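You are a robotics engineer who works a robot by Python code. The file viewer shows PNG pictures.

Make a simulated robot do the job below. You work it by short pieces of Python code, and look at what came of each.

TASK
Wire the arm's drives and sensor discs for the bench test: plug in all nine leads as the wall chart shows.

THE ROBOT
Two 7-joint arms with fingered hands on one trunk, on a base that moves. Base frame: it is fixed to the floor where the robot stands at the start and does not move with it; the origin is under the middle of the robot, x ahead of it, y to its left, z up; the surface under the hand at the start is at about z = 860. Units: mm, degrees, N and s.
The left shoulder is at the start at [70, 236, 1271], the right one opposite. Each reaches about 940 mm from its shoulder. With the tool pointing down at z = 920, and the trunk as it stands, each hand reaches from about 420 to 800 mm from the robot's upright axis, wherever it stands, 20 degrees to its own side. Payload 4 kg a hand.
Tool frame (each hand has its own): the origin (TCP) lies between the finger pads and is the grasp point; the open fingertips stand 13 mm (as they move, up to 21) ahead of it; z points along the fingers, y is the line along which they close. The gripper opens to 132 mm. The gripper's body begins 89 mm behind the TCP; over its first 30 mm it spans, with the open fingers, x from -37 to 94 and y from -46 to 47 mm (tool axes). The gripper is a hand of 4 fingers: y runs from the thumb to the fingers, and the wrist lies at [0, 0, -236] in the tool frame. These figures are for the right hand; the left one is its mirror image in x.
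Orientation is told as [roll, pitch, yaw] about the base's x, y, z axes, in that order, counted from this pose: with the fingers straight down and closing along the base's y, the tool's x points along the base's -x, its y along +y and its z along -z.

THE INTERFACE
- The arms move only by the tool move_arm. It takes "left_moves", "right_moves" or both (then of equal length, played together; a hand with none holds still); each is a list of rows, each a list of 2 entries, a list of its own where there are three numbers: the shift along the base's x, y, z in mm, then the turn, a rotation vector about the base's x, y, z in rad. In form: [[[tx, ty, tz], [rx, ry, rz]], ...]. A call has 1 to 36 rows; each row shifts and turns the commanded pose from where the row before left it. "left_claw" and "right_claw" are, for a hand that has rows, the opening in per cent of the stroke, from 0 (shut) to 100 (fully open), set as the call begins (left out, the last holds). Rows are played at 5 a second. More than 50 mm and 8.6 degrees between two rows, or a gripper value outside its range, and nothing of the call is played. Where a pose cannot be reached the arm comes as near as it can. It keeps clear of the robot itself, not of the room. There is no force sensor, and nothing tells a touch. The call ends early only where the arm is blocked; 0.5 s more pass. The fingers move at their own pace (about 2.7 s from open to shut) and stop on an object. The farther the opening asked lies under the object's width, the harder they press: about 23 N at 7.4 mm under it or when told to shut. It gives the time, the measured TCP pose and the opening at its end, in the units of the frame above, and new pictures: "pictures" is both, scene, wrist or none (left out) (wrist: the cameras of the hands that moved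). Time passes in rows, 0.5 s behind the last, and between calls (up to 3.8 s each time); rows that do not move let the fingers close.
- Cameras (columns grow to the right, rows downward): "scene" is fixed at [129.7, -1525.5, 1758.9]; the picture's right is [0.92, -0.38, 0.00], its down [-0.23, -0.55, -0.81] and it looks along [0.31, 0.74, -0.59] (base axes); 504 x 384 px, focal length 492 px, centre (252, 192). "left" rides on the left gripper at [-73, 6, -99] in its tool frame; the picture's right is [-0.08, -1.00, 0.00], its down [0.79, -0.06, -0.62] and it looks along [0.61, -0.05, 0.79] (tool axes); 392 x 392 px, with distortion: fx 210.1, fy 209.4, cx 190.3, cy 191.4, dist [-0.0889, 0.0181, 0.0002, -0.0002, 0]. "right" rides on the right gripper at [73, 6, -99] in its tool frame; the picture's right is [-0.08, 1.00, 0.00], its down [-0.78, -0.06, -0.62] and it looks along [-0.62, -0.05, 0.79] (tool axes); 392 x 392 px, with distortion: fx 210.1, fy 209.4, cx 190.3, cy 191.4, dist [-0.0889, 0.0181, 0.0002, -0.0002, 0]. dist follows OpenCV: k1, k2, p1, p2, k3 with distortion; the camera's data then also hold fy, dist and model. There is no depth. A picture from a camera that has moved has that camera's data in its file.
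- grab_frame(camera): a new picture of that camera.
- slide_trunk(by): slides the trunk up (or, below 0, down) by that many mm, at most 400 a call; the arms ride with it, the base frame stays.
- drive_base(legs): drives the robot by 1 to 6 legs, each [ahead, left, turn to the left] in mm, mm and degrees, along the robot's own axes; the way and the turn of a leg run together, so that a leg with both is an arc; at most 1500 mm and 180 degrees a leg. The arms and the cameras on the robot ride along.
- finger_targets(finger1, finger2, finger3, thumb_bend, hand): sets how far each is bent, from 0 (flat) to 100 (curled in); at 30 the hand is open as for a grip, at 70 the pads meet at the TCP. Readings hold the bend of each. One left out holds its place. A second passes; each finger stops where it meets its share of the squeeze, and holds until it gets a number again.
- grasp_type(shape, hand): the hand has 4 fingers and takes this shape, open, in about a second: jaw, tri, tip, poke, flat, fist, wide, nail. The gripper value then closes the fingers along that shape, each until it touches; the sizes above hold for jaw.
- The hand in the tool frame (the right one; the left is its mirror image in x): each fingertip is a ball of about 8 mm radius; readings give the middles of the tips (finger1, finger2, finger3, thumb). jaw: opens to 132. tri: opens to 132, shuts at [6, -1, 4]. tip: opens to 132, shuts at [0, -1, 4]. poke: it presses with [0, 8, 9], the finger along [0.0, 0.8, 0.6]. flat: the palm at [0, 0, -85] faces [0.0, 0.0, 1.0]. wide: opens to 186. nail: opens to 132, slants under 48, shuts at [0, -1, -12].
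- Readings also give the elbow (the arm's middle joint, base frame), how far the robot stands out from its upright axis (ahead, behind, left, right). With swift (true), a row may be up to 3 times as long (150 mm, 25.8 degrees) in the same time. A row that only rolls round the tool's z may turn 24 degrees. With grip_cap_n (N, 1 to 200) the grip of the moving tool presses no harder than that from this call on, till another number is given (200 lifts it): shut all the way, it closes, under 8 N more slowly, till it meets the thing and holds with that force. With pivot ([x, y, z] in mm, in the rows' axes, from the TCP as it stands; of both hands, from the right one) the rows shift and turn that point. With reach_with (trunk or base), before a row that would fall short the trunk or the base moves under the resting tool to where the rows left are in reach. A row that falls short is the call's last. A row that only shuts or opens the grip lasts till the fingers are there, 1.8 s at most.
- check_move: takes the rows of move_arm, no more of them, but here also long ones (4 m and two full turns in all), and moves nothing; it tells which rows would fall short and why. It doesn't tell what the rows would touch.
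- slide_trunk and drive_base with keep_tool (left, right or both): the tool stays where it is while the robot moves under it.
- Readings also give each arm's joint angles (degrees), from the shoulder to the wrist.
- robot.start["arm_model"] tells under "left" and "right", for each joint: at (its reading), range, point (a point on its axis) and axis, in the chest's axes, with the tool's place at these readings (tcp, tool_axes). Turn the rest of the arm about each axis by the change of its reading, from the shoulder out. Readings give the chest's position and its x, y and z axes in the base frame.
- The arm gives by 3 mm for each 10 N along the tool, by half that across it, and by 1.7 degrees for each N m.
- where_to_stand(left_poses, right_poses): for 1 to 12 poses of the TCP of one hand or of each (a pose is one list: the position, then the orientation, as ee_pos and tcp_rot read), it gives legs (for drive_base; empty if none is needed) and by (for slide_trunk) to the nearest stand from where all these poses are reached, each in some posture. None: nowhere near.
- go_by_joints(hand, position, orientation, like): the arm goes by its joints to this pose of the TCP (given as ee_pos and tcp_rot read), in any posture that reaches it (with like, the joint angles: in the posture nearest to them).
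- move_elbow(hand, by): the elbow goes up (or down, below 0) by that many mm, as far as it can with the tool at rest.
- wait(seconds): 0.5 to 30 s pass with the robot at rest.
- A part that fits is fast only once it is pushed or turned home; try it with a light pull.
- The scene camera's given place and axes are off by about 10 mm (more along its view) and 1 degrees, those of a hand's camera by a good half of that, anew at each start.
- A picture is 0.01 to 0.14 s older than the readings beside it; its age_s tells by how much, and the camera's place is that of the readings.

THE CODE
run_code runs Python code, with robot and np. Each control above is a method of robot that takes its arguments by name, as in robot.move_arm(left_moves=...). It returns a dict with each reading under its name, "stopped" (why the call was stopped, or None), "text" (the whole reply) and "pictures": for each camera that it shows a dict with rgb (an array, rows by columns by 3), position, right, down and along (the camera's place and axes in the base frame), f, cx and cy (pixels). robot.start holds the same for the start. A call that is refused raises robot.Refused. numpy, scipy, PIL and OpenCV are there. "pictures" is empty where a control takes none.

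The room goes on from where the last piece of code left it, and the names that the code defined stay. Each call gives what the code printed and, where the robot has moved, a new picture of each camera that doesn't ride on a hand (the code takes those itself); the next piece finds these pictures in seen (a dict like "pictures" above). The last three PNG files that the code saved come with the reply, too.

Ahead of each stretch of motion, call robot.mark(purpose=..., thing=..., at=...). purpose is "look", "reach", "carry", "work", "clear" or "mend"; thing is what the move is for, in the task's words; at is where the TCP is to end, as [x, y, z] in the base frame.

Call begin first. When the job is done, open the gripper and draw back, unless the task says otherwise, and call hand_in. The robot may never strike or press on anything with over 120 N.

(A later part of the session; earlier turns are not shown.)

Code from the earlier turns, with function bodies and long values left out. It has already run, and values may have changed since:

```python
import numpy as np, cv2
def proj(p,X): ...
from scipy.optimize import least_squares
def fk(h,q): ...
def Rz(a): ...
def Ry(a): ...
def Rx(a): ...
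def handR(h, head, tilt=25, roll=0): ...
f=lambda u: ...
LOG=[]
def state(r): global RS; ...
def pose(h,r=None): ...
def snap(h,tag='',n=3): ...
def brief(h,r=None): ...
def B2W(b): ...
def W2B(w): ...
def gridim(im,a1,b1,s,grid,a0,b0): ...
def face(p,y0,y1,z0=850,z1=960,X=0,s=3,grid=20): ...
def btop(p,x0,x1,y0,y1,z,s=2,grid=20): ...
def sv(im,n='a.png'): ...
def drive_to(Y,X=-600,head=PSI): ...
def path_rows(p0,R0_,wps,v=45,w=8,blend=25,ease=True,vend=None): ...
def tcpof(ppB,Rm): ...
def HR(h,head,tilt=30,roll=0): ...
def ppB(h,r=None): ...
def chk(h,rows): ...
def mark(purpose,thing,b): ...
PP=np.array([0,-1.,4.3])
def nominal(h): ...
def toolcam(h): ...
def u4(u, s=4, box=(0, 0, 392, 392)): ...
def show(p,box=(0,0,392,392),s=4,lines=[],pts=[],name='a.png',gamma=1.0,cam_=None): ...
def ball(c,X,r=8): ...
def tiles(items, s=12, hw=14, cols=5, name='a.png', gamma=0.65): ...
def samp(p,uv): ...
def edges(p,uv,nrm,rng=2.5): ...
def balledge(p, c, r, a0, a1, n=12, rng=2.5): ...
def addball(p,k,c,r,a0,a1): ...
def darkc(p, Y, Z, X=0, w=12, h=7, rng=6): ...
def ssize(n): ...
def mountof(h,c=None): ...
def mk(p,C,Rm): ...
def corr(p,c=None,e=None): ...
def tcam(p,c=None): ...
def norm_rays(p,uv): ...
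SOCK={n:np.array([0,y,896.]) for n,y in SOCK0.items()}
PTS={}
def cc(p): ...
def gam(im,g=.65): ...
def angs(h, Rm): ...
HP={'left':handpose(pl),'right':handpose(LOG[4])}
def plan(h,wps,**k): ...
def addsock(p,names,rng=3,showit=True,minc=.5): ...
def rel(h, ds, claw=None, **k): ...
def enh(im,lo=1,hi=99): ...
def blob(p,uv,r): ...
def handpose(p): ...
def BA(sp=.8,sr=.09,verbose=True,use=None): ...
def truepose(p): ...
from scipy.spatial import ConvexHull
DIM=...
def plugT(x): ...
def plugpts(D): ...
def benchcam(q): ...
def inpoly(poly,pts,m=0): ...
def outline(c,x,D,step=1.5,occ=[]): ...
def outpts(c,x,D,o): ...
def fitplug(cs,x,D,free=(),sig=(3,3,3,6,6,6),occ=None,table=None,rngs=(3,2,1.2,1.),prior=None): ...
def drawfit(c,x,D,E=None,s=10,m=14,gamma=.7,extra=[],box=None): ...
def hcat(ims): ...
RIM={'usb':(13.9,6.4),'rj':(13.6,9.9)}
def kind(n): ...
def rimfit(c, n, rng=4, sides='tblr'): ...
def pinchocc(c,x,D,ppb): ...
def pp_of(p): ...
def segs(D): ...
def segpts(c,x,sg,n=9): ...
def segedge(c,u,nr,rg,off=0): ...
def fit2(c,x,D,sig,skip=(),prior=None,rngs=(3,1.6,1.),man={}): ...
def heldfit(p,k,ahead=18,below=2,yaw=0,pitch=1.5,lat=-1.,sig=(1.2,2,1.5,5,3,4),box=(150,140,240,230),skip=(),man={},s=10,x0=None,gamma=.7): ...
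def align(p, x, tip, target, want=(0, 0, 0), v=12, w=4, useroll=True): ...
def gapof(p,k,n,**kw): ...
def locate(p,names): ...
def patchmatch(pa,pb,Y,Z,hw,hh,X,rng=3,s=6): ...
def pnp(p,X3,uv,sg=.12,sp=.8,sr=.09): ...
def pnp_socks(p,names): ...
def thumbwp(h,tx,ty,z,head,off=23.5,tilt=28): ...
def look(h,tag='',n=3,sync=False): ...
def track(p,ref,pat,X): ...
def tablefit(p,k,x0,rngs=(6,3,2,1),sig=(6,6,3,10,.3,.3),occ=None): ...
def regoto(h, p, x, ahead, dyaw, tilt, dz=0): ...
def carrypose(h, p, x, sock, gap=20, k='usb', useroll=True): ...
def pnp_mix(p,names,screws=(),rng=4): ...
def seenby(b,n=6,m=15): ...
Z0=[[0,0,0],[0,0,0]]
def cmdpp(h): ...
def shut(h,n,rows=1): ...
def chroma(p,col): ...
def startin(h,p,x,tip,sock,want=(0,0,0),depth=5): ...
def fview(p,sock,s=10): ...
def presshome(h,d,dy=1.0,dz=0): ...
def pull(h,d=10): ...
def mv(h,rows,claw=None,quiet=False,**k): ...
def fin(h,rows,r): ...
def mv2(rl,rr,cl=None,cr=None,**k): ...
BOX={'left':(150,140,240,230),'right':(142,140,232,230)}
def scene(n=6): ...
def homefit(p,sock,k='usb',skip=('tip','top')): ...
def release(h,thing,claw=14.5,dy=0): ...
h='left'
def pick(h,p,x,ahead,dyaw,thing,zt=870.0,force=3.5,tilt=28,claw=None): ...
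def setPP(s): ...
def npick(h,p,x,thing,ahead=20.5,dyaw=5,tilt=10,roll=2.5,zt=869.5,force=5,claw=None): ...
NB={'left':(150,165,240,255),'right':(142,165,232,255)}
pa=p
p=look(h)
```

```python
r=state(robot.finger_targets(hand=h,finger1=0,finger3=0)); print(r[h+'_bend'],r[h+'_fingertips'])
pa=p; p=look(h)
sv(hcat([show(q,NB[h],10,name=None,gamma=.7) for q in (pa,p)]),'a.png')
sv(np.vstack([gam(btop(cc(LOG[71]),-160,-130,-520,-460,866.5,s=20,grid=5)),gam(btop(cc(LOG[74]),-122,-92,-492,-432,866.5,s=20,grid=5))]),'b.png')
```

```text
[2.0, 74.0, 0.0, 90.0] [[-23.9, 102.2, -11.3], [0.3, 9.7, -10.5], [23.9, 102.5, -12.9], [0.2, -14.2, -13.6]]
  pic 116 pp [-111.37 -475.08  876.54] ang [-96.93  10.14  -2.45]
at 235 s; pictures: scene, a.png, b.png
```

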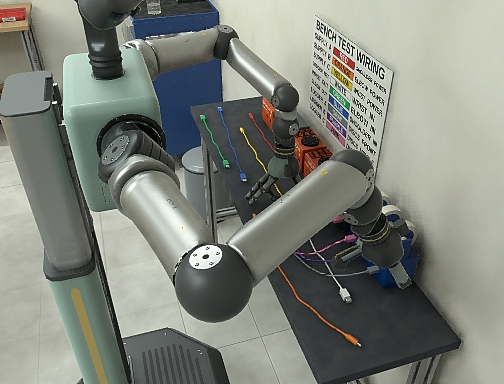

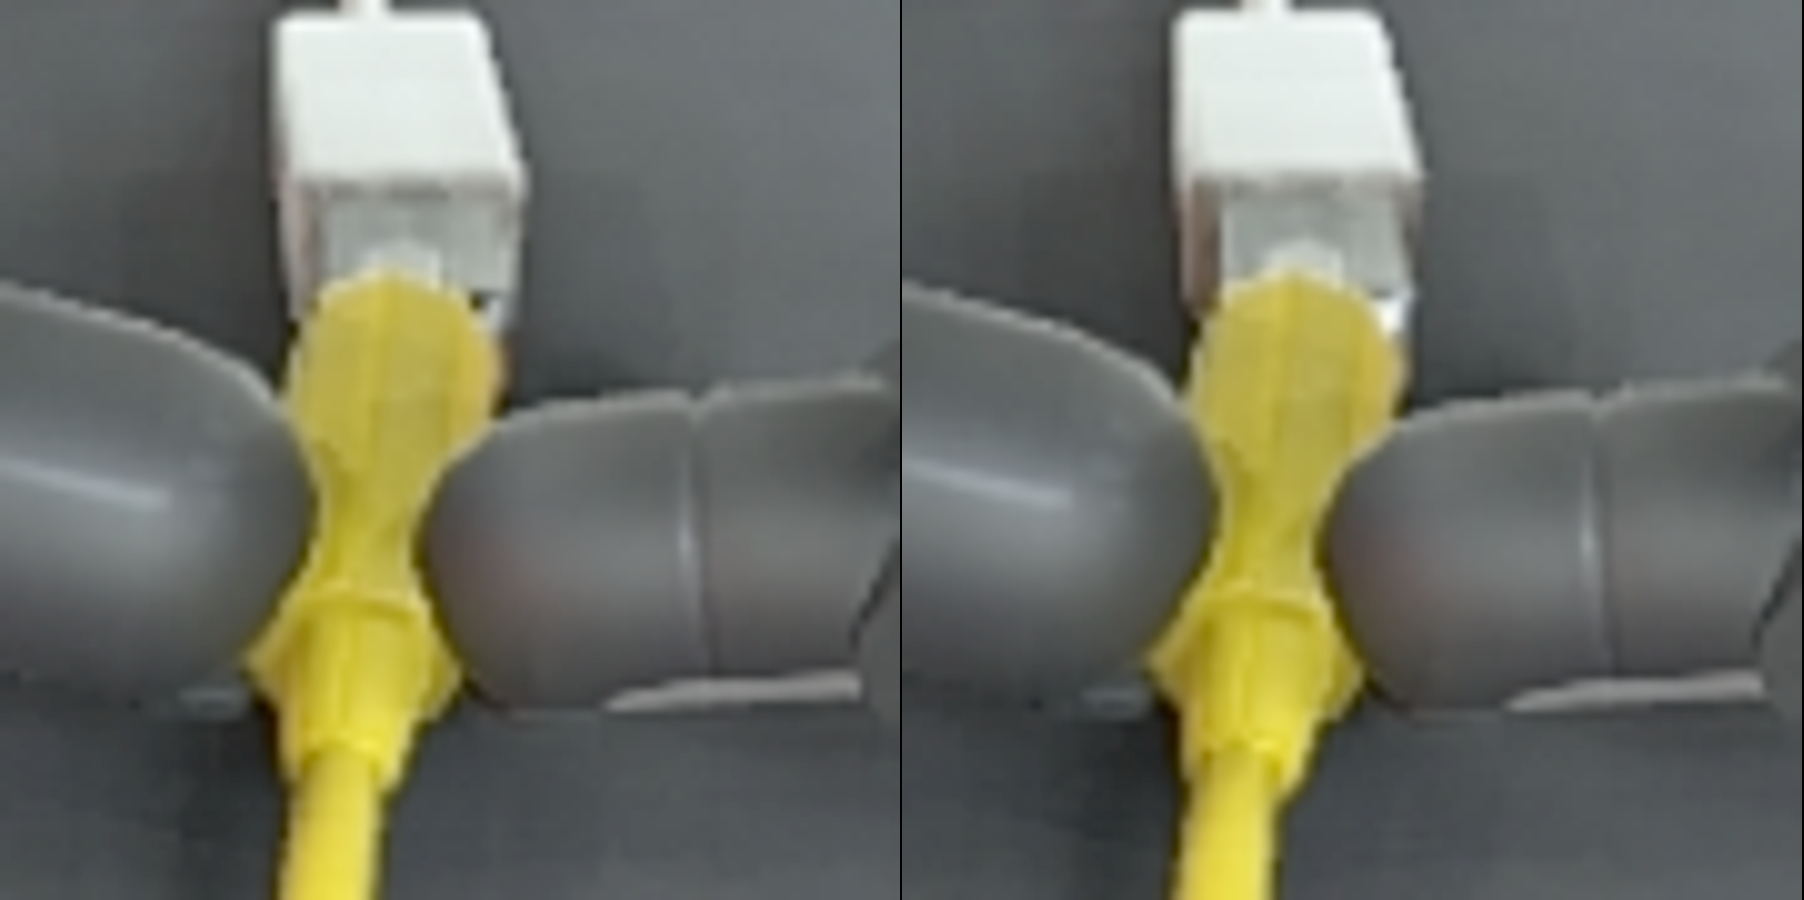

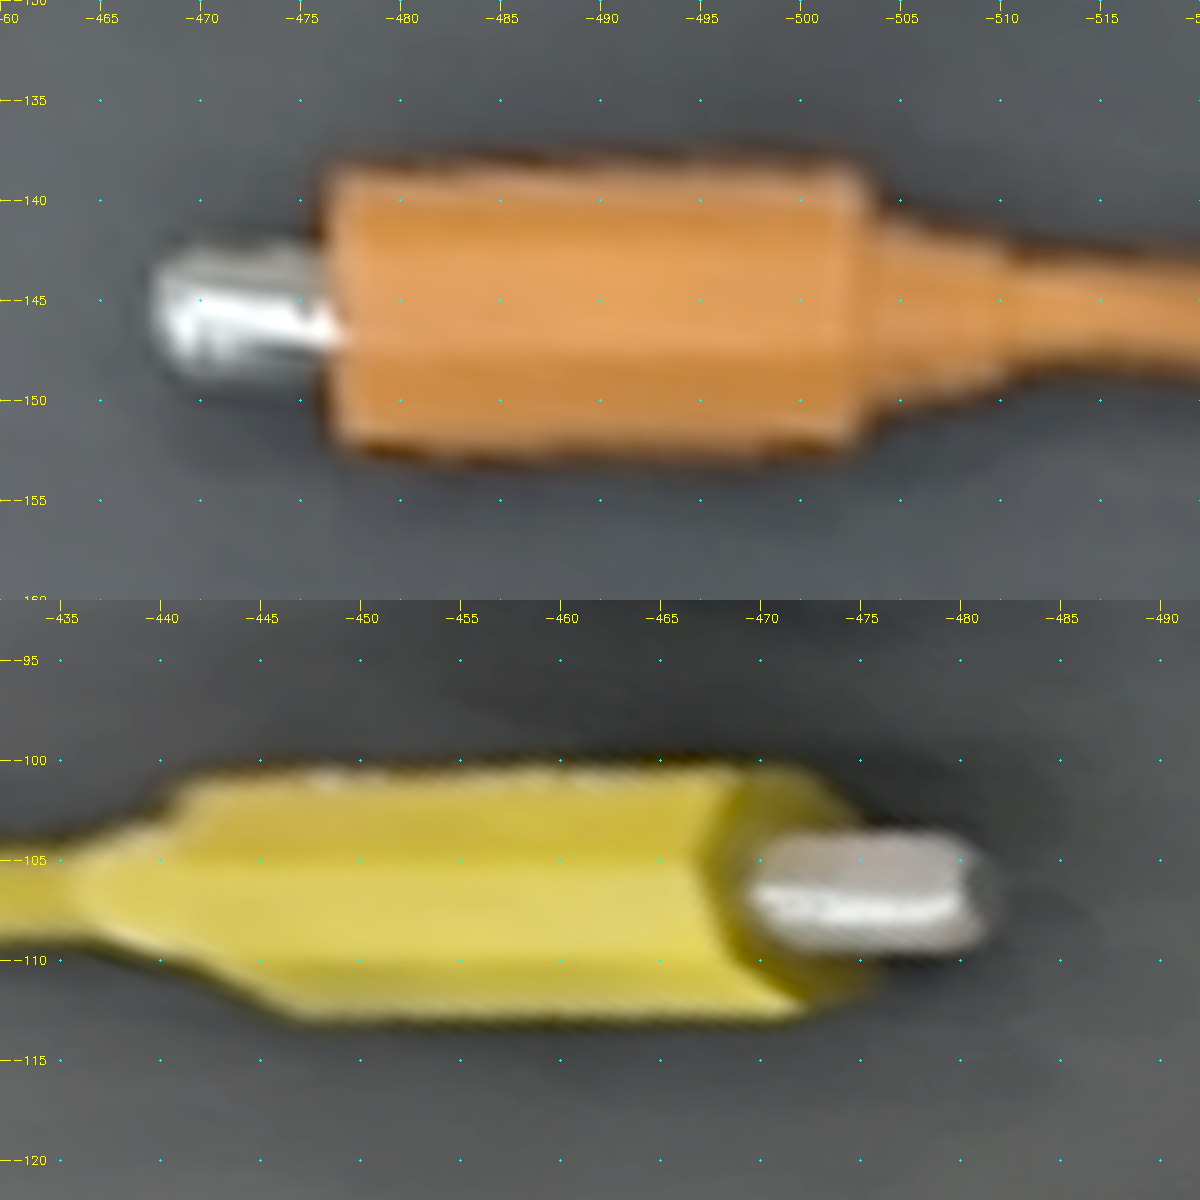

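```python
import inspect
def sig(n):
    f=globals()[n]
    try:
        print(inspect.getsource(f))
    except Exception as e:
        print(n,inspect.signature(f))
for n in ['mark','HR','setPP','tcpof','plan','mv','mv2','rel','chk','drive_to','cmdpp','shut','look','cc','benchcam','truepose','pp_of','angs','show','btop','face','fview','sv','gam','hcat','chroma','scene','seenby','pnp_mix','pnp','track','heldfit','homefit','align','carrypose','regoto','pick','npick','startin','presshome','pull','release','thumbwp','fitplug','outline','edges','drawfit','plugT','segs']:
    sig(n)
print(DIM,RIM,BOX,NB,PP)
print(SOCK)
```

```text
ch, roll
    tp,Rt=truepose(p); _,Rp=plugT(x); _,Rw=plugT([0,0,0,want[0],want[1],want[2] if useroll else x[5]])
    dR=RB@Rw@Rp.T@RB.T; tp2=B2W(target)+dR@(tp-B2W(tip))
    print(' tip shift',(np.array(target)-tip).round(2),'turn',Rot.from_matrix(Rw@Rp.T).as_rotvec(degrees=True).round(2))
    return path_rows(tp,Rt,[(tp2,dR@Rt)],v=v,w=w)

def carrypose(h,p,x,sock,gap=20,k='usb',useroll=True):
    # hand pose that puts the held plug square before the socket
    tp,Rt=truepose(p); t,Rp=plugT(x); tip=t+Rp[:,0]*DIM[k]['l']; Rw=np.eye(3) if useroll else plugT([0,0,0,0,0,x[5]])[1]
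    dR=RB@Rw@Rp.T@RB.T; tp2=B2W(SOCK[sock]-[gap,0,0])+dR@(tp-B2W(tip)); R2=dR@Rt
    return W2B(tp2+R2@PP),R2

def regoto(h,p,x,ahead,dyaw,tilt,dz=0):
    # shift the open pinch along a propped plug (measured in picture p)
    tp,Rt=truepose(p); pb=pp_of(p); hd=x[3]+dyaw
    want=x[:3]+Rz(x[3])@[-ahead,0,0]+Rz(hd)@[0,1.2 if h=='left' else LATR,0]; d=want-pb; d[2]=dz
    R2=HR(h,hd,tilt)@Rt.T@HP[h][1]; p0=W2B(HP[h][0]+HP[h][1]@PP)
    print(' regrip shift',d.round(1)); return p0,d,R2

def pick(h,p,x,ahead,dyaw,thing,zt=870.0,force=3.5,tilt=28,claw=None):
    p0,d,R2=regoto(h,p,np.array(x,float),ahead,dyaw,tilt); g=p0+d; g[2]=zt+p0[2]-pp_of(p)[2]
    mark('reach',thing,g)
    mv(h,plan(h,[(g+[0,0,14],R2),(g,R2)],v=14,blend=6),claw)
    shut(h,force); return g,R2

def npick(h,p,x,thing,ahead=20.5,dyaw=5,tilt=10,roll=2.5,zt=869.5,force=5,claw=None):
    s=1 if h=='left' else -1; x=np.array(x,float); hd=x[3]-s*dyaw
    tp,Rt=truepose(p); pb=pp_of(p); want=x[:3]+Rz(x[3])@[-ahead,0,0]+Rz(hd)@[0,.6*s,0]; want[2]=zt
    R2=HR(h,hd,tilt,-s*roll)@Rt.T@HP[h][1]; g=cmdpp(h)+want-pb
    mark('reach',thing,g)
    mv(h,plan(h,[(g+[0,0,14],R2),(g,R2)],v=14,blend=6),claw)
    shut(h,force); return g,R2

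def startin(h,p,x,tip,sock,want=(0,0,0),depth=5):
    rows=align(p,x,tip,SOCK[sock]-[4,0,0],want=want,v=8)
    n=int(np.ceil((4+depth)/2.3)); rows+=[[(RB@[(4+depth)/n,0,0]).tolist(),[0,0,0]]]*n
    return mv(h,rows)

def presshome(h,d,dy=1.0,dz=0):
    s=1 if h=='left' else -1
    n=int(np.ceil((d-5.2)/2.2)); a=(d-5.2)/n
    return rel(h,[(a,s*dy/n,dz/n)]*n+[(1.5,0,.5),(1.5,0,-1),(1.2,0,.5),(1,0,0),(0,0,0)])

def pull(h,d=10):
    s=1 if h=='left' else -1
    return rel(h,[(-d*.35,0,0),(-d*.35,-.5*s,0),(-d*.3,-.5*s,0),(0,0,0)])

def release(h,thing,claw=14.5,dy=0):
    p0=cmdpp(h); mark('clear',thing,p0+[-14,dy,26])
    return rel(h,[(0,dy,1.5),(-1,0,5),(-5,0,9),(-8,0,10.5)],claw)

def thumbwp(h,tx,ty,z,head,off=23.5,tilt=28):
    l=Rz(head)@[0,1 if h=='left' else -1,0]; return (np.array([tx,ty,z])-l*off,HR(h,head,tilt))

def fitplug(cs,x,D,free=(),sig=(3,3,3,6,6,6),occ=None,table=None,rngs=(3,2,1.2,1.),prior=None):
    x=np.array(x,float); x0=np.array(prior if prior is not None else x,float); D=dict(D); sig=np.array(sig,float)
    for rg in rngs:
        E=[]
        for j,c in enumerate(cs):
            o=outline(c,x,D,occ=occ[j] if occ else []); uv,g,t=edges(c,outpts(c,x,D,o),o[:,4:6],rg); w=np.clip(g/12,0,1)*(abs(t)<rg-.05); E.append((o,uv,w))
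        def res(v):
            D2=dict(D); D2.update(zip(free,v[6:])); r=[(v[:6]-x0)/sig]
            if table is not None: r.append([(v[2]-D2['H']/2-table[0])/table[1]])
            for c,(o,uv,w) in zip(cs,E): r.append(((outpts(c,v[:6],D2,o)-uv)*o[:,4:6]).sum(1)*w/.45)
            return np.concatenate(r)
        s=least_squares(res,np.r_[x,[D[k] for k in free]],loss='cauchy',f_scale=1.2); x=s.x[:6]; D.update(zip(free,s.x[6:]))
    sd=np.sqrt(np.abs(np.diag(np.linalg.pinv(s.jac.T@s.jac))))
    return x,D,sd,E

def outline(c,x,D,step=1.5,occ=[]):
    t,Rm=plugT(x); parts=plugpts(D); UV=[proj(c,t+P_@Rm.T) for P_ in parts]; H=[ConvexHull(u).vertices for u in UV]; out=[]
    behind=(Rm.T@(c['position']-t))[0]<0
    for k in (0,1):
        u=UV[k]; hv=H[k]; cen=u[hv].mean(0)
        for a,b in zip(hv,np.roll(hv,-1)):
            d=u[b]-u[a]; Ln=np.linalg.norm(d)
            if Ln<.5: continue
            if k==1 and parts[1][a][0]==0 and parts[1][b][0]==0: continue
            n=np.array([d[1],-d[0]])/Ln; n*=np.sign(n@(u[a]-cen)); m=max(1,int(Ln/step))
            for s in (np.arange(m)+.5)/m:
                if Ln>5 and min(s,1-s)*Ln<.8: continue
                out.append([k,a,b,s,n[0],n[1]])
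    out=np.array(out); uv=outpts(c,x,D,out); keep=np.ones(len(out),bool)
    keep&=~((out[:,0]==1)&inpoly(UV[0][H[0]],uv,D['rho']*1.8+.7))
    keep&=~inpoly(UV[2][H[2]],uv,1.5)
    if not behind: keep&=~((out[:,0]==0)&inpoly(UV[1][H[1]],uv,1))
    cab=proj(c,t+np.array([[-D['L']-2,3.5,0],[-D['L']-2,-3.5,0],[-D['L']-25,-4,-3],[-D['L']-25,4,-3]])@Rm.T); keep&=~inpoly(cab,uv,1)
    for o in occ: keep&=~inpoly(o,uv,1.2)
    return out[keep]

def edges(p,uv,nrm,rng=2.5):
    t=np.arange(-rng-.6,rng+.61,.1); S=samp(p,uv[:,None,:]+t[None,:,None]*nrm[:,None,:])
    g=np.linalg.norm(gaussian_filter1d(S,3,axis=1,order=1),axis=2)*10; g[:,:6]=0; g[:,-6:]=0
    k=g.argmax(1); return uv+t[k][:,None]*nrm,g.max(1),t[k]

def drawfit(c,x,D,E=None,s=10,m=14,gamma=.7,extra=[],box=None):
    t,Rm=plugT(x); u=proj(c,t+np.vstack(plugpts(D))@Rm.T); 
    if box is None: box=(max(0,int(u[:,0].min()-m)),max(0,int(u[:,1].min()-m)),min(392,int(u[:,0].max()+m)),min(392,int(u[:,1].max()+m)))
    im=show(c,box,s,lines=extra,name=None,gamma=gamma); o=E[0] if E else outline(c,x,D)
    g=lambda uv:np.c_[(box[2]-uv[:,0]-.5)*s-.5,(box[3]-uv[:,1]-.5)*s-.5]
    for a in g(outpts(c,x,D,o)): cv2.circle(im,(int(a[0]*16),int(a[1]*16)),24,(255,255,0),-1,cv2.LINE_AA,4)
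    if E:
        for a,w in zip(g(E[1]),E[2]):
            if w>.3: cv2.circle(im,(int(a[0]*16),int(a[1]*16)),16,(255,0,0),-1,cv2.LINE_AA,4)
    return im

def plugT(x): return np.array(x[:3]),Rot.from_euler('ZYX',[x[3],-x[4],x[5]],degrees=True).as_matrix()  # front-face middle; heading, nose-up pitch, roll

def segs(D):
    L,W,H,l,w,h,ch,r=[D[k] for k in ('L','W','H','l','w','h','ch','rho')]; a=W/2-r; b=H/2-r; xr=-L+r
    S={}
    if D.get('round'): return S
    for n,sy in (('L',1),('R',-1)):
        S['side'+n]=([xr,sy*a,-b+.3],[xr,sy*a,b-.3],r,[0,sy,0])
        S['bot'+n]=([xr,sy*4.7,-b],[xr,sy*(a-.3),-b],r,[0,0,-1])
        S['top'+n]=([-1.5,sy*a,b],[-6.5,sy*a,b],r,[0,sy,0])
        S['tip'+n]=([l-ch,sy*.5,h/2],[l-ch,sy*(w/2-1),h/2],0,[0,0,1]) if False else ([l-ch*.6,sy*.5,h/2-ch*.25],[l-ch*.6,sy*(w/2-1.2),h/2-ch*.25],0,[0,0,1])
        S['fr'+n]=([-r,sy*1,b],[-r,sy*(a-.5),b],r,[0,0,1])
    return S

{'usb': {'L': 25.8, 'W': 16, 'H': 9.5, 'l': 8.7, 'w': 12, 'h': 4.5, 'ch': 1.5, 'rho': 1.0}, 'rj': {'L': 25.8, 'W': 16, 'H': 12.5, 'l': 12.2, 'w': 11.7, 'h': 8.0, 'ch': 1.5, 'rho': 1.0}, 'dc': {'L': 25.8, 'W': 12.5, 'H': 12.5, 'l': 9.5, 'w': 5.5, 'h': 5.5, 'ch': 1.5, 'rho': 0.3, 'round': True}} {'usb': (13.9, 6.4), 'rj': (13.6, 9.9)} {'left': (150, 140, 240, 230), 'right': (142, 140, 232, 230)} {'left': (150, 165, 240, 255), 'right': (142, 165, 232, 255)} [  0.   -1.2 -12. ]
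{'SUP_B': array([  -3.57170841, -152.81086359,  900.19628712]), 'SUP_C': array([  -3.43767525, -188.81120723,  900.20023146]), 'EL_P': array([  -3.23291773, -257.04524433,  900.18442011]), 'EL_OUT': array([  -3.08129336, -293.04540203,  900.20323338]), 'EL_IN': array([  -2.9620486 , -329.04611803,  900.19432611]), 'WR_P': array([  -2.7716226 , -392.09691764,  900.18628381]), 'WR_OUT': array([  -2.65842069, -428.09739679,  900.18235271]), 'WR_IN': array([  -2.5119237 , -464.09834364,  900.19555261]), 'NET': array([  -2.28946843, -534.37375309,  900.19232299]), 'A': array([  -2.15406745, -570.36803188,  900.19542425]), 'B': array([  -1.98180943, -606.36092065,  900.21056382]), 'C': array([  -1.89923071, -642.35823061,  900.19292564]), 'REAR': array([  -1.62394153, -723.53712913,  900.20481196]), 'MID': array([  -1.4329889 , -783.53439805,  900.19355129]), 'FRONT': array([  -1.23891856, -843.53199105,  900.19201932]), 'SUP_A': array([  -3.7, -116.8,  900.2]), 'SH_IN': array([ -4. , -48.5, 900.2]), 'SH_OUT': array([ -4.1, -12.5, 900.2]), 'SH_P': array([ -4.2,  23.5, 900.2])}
at 235 s; pictures: none, as the robot has not moved
```

```python
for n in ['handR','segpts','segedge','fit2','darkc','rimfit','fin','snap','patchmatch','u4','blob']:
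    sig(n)
print(PTS)
h='left'
p=look(h,'yellow held')
a=show(p,(0,0,392,392),3,name='a.png',gamma=.8)
b=show(p,NB[h],12,name='b.png',gamma=.7)
sc=scene(); sv(cv2.resize(sc['rgb'],None,fx=3,fy=3,interpolation=cv2.INTER_CUBIC),'c.png')
print(RS)
```

```text
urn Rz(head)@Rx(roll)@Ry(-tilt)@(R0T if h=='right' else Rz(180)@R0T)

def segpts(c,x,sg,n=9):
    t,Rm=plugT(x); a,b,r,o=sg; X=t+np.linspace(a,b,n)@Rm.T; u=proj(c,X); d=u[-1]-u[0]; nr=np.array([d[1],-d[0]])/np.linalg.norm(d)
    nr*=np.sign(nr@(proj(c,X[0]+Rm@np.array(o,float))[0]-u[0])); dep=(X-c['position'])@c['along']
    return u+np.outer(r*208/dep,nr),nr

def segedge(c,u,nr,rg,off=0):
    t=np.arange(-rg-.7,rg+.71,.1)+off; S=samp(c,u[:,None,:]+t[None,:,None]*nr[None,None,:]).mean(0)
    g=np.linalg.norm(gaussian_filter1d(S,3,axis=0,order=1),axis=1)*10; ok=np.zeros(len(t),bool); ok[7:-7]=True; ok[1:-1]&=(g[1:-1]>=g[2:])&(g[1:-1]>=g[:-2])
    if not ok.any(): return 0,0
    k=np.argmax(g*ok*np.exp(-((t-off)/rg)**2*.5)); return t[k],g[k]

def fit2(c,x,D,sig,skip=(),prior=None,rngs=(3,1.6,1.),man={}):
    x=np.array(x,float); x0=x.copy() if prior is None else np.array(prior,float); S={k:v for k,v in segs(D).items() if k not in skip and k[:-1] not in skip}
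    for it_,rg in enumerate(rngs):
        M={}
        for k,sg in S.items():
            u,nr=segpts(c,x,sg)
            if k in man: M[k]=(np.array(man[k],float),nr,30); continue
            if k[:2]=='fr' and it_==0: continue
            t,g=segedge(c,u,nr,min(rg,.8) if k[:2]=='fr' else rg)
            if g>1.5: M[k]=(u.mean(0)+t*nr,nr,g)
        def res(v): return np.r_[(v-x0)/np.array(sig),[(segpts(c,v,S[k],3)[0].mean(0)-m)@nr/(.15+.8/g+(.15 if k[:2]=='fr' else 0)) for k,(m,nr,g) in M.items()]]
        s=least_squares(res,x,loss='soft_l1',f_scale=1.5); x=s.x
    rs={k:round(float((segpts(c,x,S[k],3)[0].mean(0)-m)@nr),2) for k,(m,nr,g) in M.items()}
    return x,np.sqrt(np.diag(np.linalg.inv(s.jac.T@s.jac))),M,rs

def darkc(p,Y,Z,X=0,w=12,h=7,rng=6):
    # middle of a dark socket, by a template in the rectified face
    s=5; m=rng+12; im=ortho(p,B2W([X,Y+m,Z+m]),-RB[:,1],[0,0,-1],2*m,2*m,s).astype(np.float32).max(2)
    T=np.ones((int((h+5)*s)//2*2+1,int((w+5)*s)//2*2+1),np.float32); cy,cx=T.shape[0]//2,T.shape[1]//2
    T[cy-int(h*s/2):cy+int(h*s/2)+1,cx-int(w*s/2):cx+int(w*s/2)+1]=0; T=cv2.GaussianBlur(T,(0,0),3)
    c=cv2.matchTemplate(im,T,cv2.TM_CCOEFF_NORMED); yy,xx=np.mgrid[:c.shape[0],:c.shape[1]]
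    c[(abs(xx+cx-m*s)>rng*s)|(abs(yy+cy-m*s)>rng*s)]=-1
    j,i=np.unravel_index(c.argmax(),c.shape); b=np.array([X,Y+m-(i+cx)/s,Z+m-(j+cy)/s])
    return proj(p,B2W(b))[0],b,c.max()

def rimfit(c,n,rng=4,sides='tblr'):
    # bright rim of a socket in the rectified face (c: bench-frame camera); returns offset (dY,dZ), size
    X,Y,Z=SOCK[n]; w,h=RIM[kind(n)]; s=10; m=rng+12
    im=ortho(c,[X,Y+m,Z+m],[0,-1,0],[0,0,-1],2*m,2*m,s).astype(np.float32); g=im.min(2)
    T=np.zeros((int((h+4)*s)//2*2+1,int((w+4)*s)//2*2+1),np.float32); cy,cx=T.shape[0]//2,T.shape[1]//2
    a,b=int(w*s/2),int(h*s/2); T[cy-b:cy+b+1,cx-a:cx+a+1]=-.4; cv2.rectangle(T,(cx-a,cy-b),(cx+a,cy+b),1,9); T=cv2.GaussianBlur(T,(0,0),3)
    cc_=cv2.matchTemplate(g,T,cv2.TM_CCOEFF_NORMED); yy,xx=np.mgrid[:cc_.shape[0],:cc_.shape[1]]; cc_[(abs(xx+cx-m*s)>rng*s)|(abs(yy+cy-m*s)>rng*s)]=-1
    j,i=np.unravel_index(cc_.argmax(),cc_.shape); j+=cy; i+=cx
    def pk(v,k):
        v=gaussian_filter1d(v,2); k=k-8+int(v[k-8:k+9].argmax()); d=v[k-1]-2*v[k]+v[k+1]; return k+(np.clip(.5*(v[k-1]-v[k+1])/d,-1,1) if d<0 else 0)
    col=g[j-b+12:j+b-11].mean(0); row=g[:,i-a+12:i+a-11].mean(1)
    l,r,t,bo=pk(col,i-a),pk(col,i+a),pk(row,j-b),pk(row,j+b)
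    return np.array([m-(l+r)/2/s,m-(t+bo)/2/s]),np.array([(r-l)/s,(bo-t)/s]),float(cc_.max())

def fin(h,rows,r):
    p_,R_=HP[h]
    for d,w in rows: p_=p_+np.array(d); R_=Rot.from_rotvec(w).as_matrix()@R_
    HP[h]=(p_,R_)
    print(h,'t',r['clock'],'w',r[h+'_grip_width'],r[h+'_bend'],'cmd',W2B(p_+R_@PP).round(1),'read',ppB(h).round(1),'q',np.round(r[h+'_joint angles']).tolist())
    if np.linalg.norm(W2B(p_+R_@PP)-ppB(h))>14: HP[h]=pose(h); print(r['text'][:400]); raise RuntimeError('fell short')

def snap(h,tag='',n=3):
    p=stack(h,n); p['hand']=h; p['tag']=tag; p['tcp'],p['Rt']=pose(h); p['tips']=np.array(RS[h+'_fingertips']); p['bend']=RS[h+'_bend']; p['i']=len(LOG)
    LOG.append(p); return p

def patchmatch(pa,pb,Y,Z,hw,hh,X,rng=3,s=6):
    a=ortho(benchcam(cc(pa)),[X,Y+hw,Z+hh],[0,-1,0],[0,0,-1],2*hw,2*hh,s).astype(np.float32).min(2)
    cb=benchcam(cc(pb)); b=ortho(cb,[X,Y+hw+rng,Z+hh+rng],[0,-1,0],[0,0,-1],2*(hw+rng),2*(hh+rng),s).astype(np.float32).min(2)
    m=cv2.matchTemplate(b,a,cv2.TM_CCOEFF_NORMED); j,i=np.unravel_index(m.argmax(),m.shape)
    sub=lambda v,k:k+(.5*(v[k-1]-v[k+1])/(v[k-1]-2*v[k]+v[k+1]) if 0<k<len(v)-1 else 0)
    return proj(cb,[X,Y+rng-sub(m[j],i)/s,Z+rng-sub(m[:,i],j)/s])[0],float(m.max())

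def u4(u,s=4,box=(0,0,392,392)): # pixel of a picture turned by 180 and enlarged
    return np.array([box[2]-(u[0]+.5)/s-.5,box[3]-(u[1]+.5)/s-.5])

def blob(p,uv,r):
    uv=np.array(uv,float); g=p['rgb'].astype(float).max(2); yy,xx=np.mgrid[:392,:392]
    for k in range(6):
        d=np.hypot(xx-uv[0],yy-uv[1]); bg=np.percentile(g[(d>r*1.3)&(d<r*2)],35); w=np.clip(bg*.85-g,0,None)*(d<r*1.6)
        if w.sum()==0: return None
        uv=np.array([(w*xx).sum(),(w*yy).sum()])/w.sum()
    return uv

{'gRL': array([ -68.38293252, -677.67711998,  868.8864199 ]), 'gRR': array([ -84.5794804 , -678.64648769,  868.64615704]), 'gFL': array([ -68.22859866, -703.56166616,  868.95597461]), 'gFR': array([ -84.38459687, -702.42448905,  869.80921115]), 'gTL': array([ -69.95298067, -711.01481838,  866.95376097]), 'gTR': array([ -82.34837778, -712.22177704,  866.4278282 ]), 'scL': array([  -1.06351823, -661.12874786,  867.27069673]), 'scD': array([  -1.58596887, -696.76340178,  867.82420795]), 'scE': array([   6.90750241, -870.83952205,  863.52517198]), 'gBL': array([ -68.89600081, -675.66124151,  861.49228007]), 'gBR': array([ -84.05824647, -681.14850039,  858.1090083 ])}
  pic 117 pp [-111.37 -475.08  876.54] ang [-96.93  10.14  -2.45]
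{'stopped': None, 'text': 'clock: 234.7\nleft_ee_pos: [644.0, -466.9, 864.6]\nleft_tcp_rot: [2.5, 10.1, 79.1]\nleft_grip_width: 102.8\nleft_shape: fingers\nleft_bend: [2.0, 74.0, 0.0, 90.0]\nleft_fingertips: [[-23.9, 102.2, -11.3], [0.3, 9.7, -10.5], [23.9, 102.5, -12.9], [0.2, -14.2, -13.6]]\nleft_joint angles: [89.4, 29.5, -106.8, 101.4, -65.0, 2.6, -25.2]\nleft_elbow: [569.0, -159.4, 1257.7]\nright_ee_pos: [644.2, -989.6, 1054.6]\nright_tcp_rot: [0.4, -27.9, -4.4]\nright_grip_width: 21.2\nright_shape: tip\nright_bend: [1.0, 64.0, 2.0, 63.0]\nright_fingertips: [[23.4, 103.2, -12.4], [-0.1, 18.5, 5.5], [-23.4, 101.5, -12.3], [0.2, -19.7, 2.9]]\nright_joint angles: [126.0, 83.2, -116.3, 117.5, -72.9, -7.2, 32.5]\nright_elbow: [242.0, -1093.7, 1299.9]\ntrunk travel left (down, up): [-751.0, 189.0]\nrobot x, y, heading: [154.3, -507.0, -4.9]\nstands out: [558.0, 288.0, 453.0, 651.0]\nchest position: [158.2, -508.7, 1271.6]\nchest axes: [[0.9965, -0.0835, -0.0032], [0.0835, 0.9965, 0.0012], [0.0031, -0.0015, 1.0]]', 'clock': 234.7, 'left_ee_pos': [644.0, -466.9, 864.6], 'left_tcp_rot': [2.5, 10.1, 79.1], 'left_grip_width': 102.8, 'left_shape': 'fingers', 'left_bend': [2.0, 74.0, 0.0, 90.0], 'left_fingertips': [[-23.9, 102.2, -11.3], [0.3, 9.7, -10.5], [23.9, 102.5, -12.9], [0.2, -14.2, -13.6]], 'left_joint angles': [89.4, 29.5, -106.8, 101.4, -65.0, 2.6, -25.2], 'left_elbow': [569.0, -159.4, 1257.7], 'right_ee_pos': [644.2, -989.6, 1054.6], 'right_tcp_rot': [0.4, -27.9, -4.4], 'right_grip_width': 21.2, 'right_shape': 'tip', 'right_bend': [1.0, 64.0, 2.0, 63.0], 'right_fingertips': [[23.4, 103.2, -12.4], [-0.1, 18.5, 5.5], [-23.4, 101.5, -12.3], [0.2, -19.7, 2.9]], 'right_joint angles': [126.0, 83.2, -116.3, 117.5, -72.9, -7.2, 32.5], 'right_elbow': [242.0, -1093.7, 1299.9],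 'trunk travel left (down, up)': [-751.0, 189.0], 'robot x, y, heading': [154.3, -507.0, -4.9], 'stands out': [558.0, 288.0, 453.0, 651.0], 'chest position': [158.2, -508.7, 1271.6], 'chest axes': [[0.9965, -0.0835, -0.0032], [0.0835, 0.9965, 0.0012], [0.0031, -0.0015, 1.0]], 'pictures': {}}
at 235 s; pictures: a.png, b.png, c.png
```

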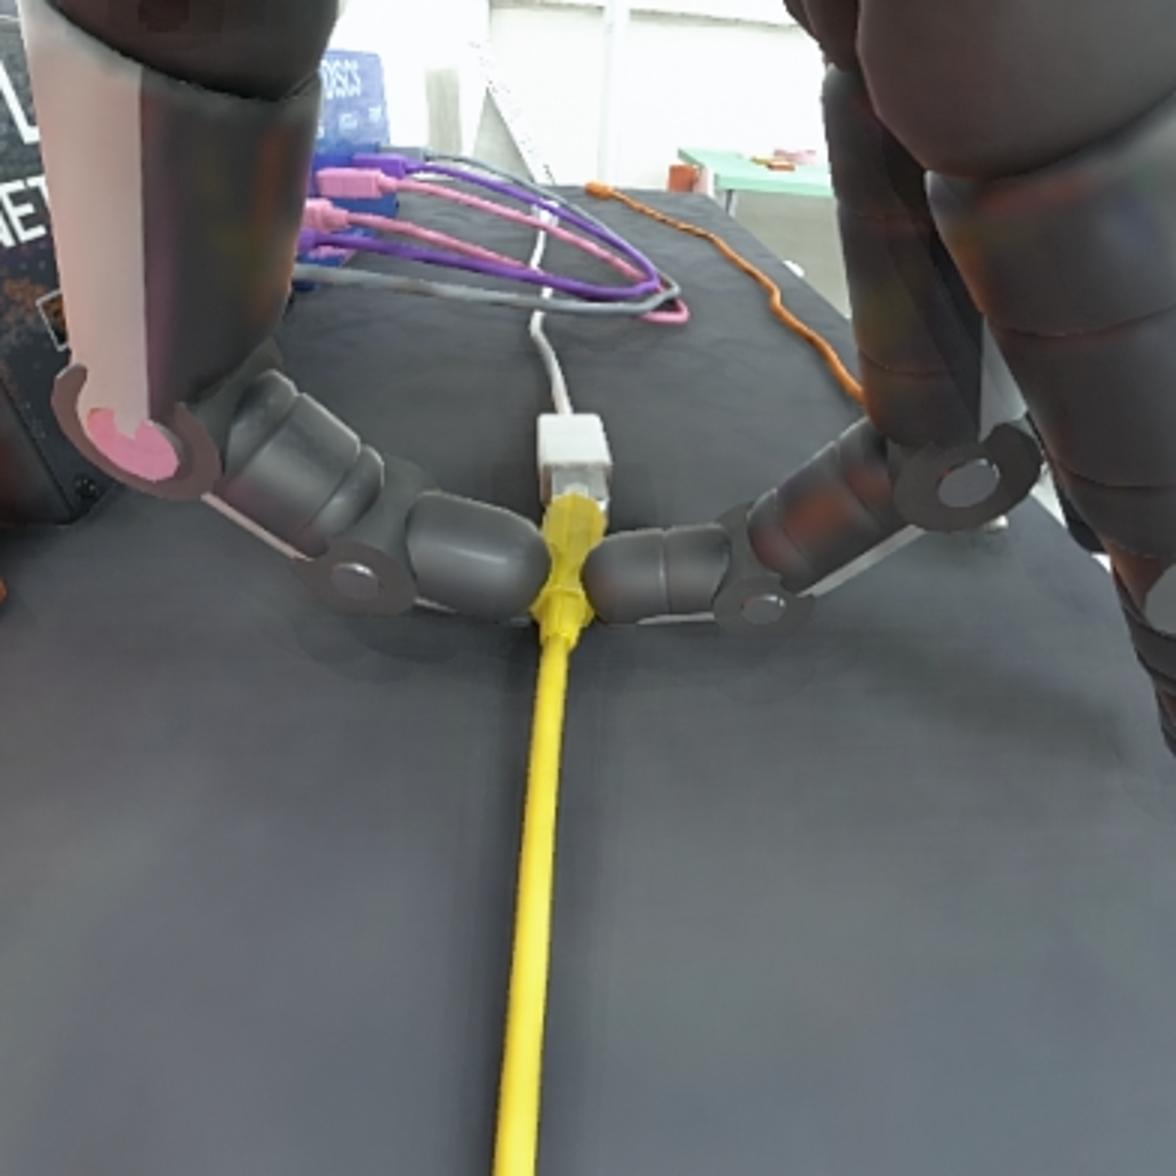

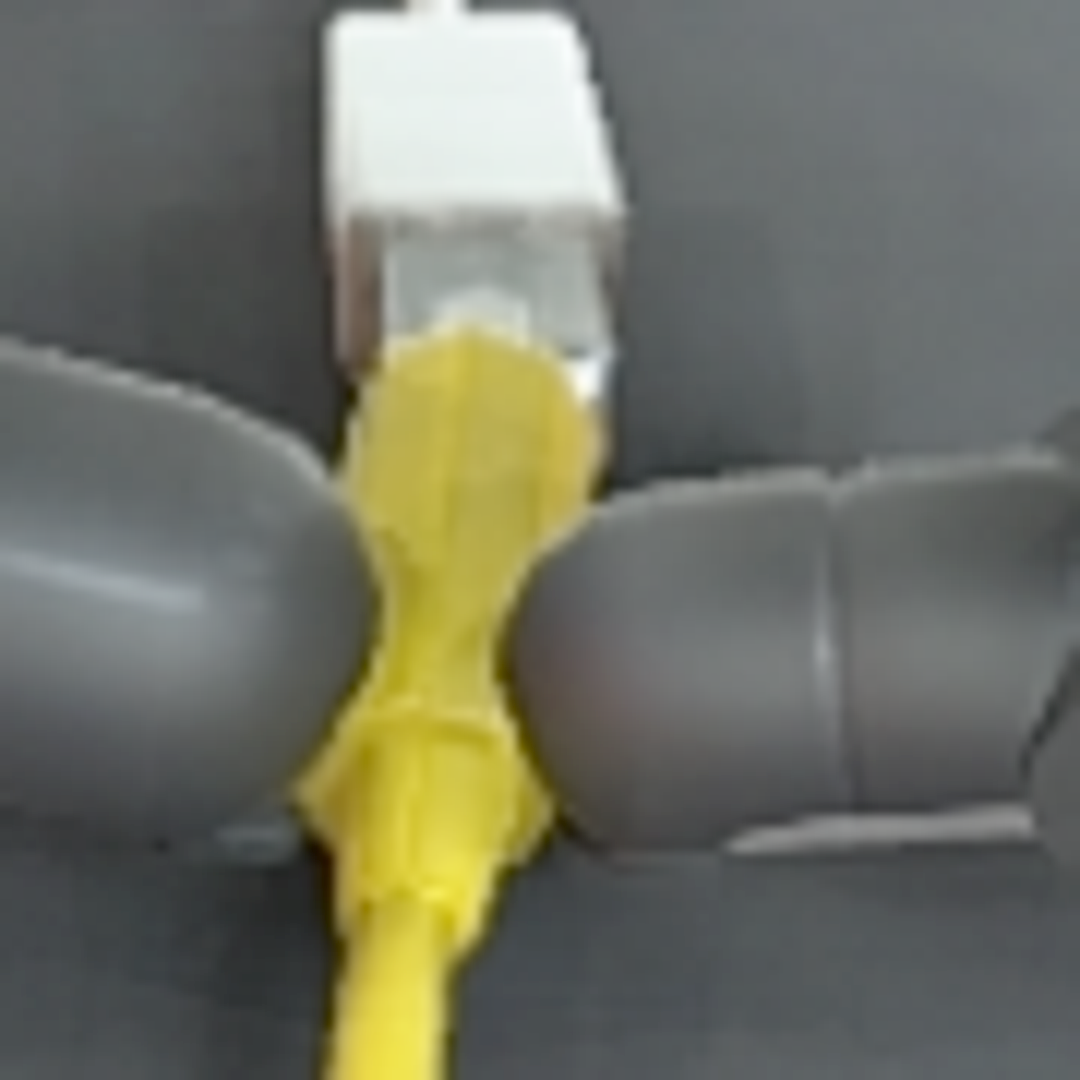

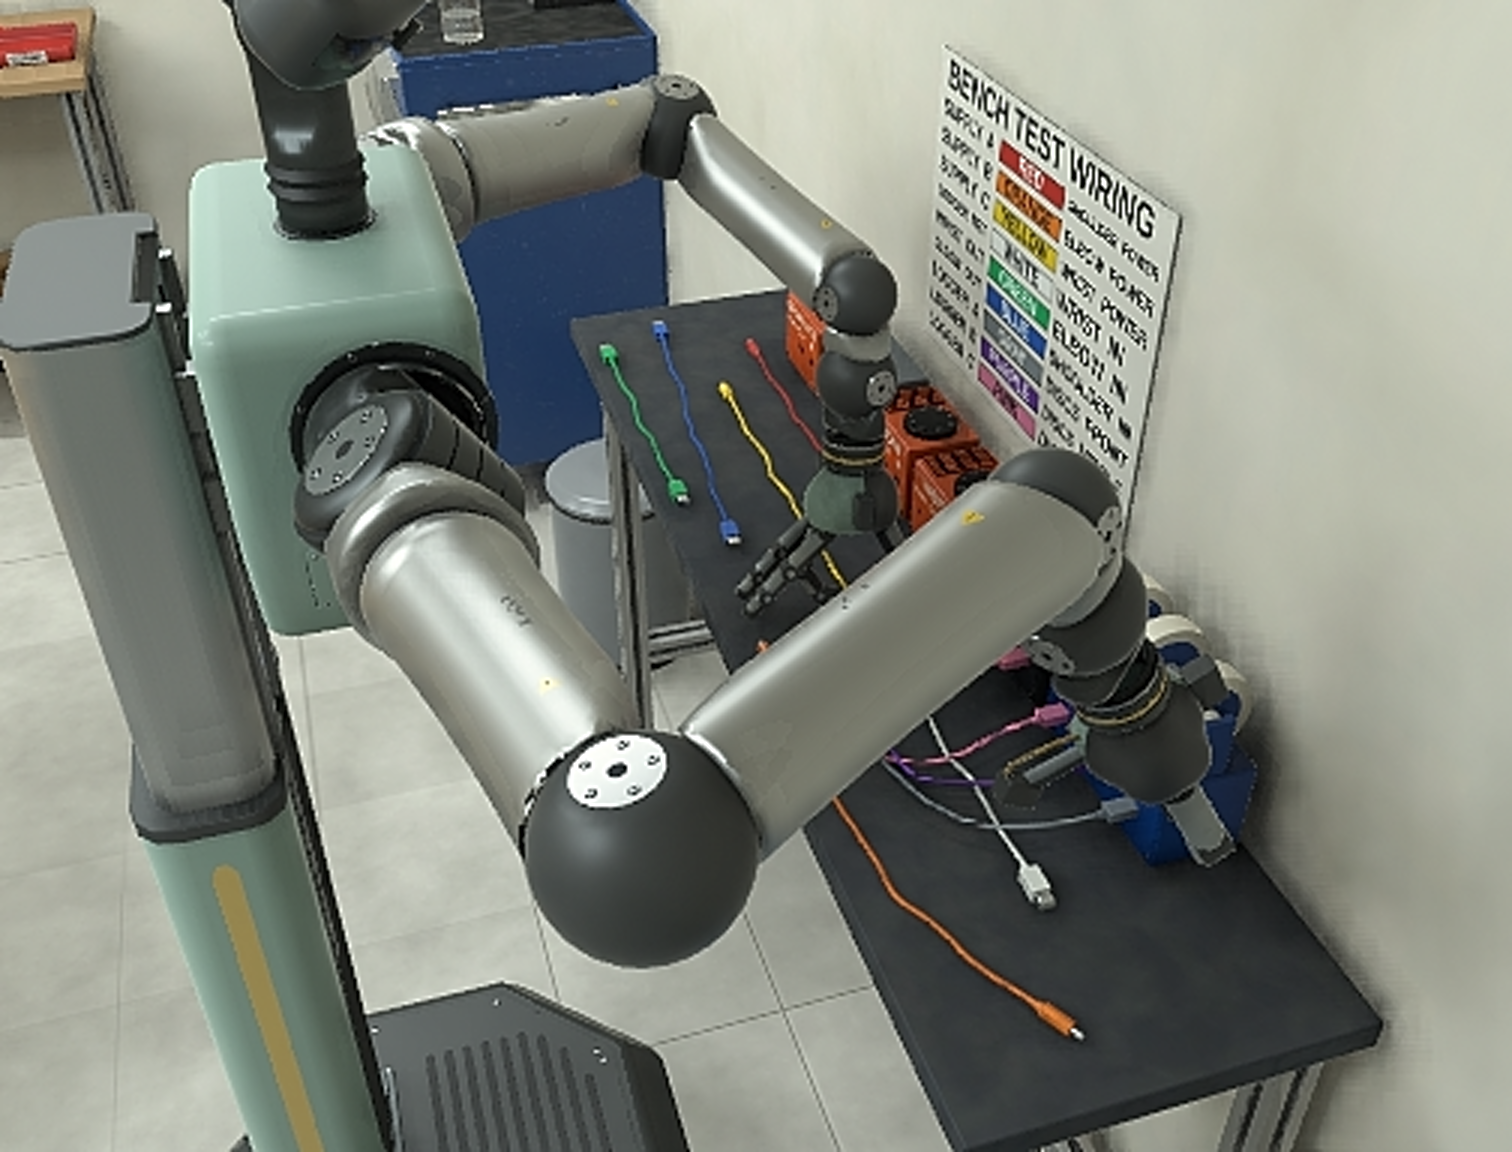

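```python
DC=dict(L=26.,R=6.25,l=9.2,r=2.75,ch=1.0,Lr=7.,Ra=4.3,Rb=3.2)
def dcparts(D=DC):
    a=np.linspace(0,2*np.pi,48,endpoint=False); ring=lambda x,R:np.c_[np.full(48,x),R*np.cos(a),R*np.sin(a)]
    return [np.r_[ring(0,D['R']),ring(-D['L'],D['R'])],np.r_[ring(0,D['r']),ring(D['l']-D['ch'],D['r']),ring(D['l'],D['r']-D['ch']*.7)],np.r_[ring(-D['L'],D['Ra']),ring(-D['L']-D['Lr'],D['Rb'])]]
def dcpts(c,x,o,D=DC):
    t,Rm=plugT(np.r_[x[:5],0]); P_=dcparts(D)
    return proj(c,t+np.array([P_[int(k)][int(a)]*(1-s)+P_[int(k)][int(b)]*s for k,a,b,s,_,_ in o])@Rm.T)
def dcoutline(c,x,occ,step=1.0,D=DC):
    t,Rm=plugT(np.r_[x[:5],0]); UV=[proj(c,t+P_@Rm.T) for P_ in dcparts(D)]; H=[ConvexHull(u).vertices for u in UV]; out=[]
    for k in range(3):
        u=UV[k]; hv=H[k]; cen=u[hv].mean(0); acc=0
        for a,b in zip(hv,np.roll(hv,-1)):
            d=u[b]-u[a]; Ln=np.linalg.norm(d)
            if Ln<1e-3: continue
            n=np.array([d[1],-d[0]])/Ln; n*=np.sign(n@(u[a]-cen))
            while acc<Ln: out.append([k,a,b,acc/Ln,n[0],n[1]]); acc+=step
            acc-=Ln
    out=np.array(out); uv=dcpts(c,x,out,D); keep=np.ones(len(out),bool)
    for k in (1,2): keep&=~((out[:,0]==k)&inpoly(UV[0][H[0]],uv,1.3))
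    keep&=~((out[:,0]==0)&inpoly(UV[2][H[2]],uv,1.))
    e=-D['L']-D['Lr']; cab=proj(c,t+np.array([[e+3,3.,0],[e+3,-3.,0],[e-25,-4,-3],[e-25,4,-3]])@Rm.T); keep&=~inpoly(cab,uv,.6)
    for o in occ: keep&=~inpoly(o,uv,.8)
    return out[keep]
def fingocc(p,r=8.6):
    tp,Rt=truepose(p); c=cc(p); o=[]; rs=np.random.RandomState(0).randn(300,3); rs/=np.linalg.norm(rs,axis=1)[:,None]
    for k,s in ((1,1),(3,-1)):
        a=p['tips'][k]; u=proj(c,tp+np.r_[a+rs*r,a+[0,25*s,0]+rs*r]@Rt.T); o.append(u[ConvexHull(u).vertices])
    return o
def dcfit(p,col,ahead=21.5,below=5.5,yaw=0,pitch=2,lat=0,sig=(2,1.5,.6,6,5),occ=None,x0=None,s=10,pin=1.,box=None,rngs=(3,2,1.2,1.),D=DC):
    c=benchcam(cc(p)); pb=pp_of(p); hd=angs(p['hand'],truepose(p)[1])[0]; occ=fingocc(p) if occ is None else occ
    if x0 is None: x0=np.r_[pb+Rz(hd+yaw)@[ahead,lat,-below+ahead*np.sin(np.radians(pitch))],hd+yaw,pitch]
    x=np.array(x0[:5],float); x0=x.copy(); cq=benchcam(chroma(cc(p),col)) if col is not None else c
    def prior(v):
        t,Rm=plugT(np.r_[v,0]); t0,R0_=plugT(np.r_[x0,0]); d=R0_.T@((t-Rm[:,0]*ahead)-(t0-R0_[:,0]*ahead)); return np.r_[d,v[3:]-x0[3:]]/np.array(sig)
    for rg in rngs:
        o=dcoutline(c,x,occ,D=D); u0=dcpts(c,x,o,D); uv,g,t=edges(c,u0,o[:,4:6],rg)
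        w=np.clip(g/12,0,1)*(abs(t)<rg-.05)*np.where(o[:,0]==1,pin,1)
        sol=least_squares(lambda v:np.r_[prior(v),((dcpts(c,v,o,D)-uv)*o[:,4:6]).sum(1)*w/.7],x,loss='cauchy',f_scale=1.2); x=sol.x
    sd=np.sqrt(np.diag(np.linalg.inv(sol.jac.T@sol.jac))); x=np.r_[x,0]; t,Rm=plugT(x); tip=t+Rm[:,0]*D['l']; q=Rm.T@(t-pb)
    print(' plug',x.round(2),'sd',sd.round(2),'| ahead,lat,up',q.round(2),'yaw',round(x[3]-hd,1),'tip',tip.round(2))
    box=box or NB[p['hand']]; im=show(c,box,s,lines=[np.r_[a,a[:1]] for a in occ],name=None,gamma=.7); G=lambda uv:np.c_[(box[2]-uv[:,0]-.5)*s-.5,(box[3]-uv[:,1]-.5)*s-.5]
    for a in G(dcpts(c,x,o,D)): cv2.circle(im,(int(a[0]*16),int(a[1]*16)),24,(0,255,255),-1,cv2.LINE_AA,4)
    for a,w_ in zip(G(uv),w):
        if w_>.3: cv2.circle(im,(int(a[0]*16),int(a[1]*16)),18,(255,0,0),-1,cv2.LINE_AA,4)
    return x,tip,im
x,tip,im=dcfit(p,None,yaw=4.5,pitch=3,s=12)
sv(im,'a.png')
```

```text
plug [-112.85 -497.48  872.07  -92.92    3.84    0.  ] sd [0.11 0.82 0.52 0.48 1.04] | ahead,lat,up [22.09 -0.34 -5.96] yaw 4.0 tip [-113.32 -506.64  872.69]
at 235 s; pictures: a.png
```

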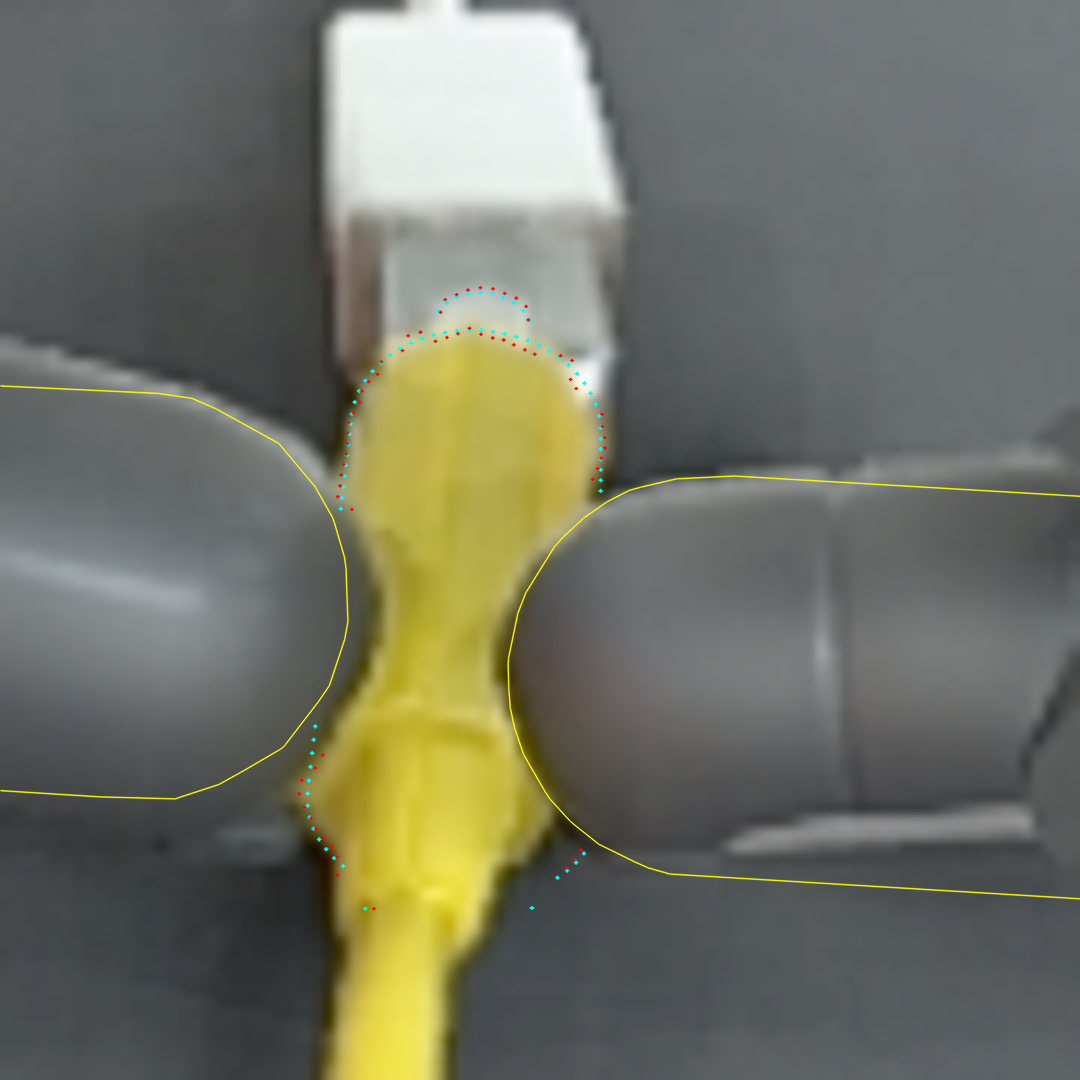

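```python
for i in range(100,118): print(i,LOG[i]['hand'],LOG[i]['tag'],pp_of(LOG[i]).round(0),LOG[i]['bend'])
```

```text
100 right  [-118. -544.  918.] [0.0, 67.0, 1.0, 66.0]
101 right  [ -60. -573.  919.] [0.0, 67.0, 1.0, 66.0]
102 right  [ -37. -572.  919.] [0.0, 67.0, 1.0, 66.0]
103 right  [ -27. -572.  918.] [0.0, 67.0, 1.0, 66.0]
104 right  [ -28. -572.  919.] [0.0, 67.0, 3.0, 66.0]
105 right  [-147. -530.  912.] [1.0, 65.0, 1.0, 65.0]
106 right  [-148. -505.  885.] [5.0, 69.0, 4.0, 67.0]
107 right  [-148. -506.  890.] [14.0, 69.0, 14.0, 67.0]
108 right  [-217. -543.  888.] [14.0, 71.0, 14.0, 68.0]
109 left  [-110. -432.  917.] [1.0, 65.0, 1.0, 66.0]
110 left  [-108. -443.  887.] [1.0, 68.0, 1.0, 67.0]
111 left  [-113. -524.  898.] [13.0, 71.0, 11.0, 70.0]
112 left  [-110. -469.  915.] [2.0, 69.0, 3.0, 52.0]
113 left  [-112. -476.  871.] [8.0, 74.0, 9.0, 89.0]
114 left  [-111. -475.  877.] [13.0, 74.0, 17.0, 89.0]
115 left  [-111. -475.  877.] [15.0, 74.0, 24.0, 89.0]
116 left  [-111. -475.  877.] [2.0, 74.0, 0.0, 90.0]
117 left yellow held [-111. -475.  877.] [2.0, 74.0, 0.0, 90.0]
at 235 s; pictures: none, as the robot has not moved
```

```python
def around(q,b,m=32,s=12,gamma=.7):
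    u=proj(benchcam(cc(q)),b)[0].round().astype(int); box=(max(0,u[0]-m),max(0,u[1]-m),min(392,u[0]+m),min(392,u[1]+m)); return show(q,box,s,name=None,gamma=gamma),box
a,ba=around(LOG[112],[-112,-484,866.5],30,16); b,bb=around(LOG[113],[-112,-484,866.5],36,13)
sv(hcat([a,b]),'a.png'); print(ba,bb)
a,_=around(LOG[109],[-108,-450,866.5],36,13); b,_=around(LOG[105],[-148,-518,866.5],36,13); sv(hcat([a,b]),'b.png')
```

```text
(np.int64(167), np.int64(129), np.int64(227), np.int64(189)) (np.int64(167), np.int64(168), np.int64(239), np.int64(240))
at 235 s; pictures: a.png, b.png
```

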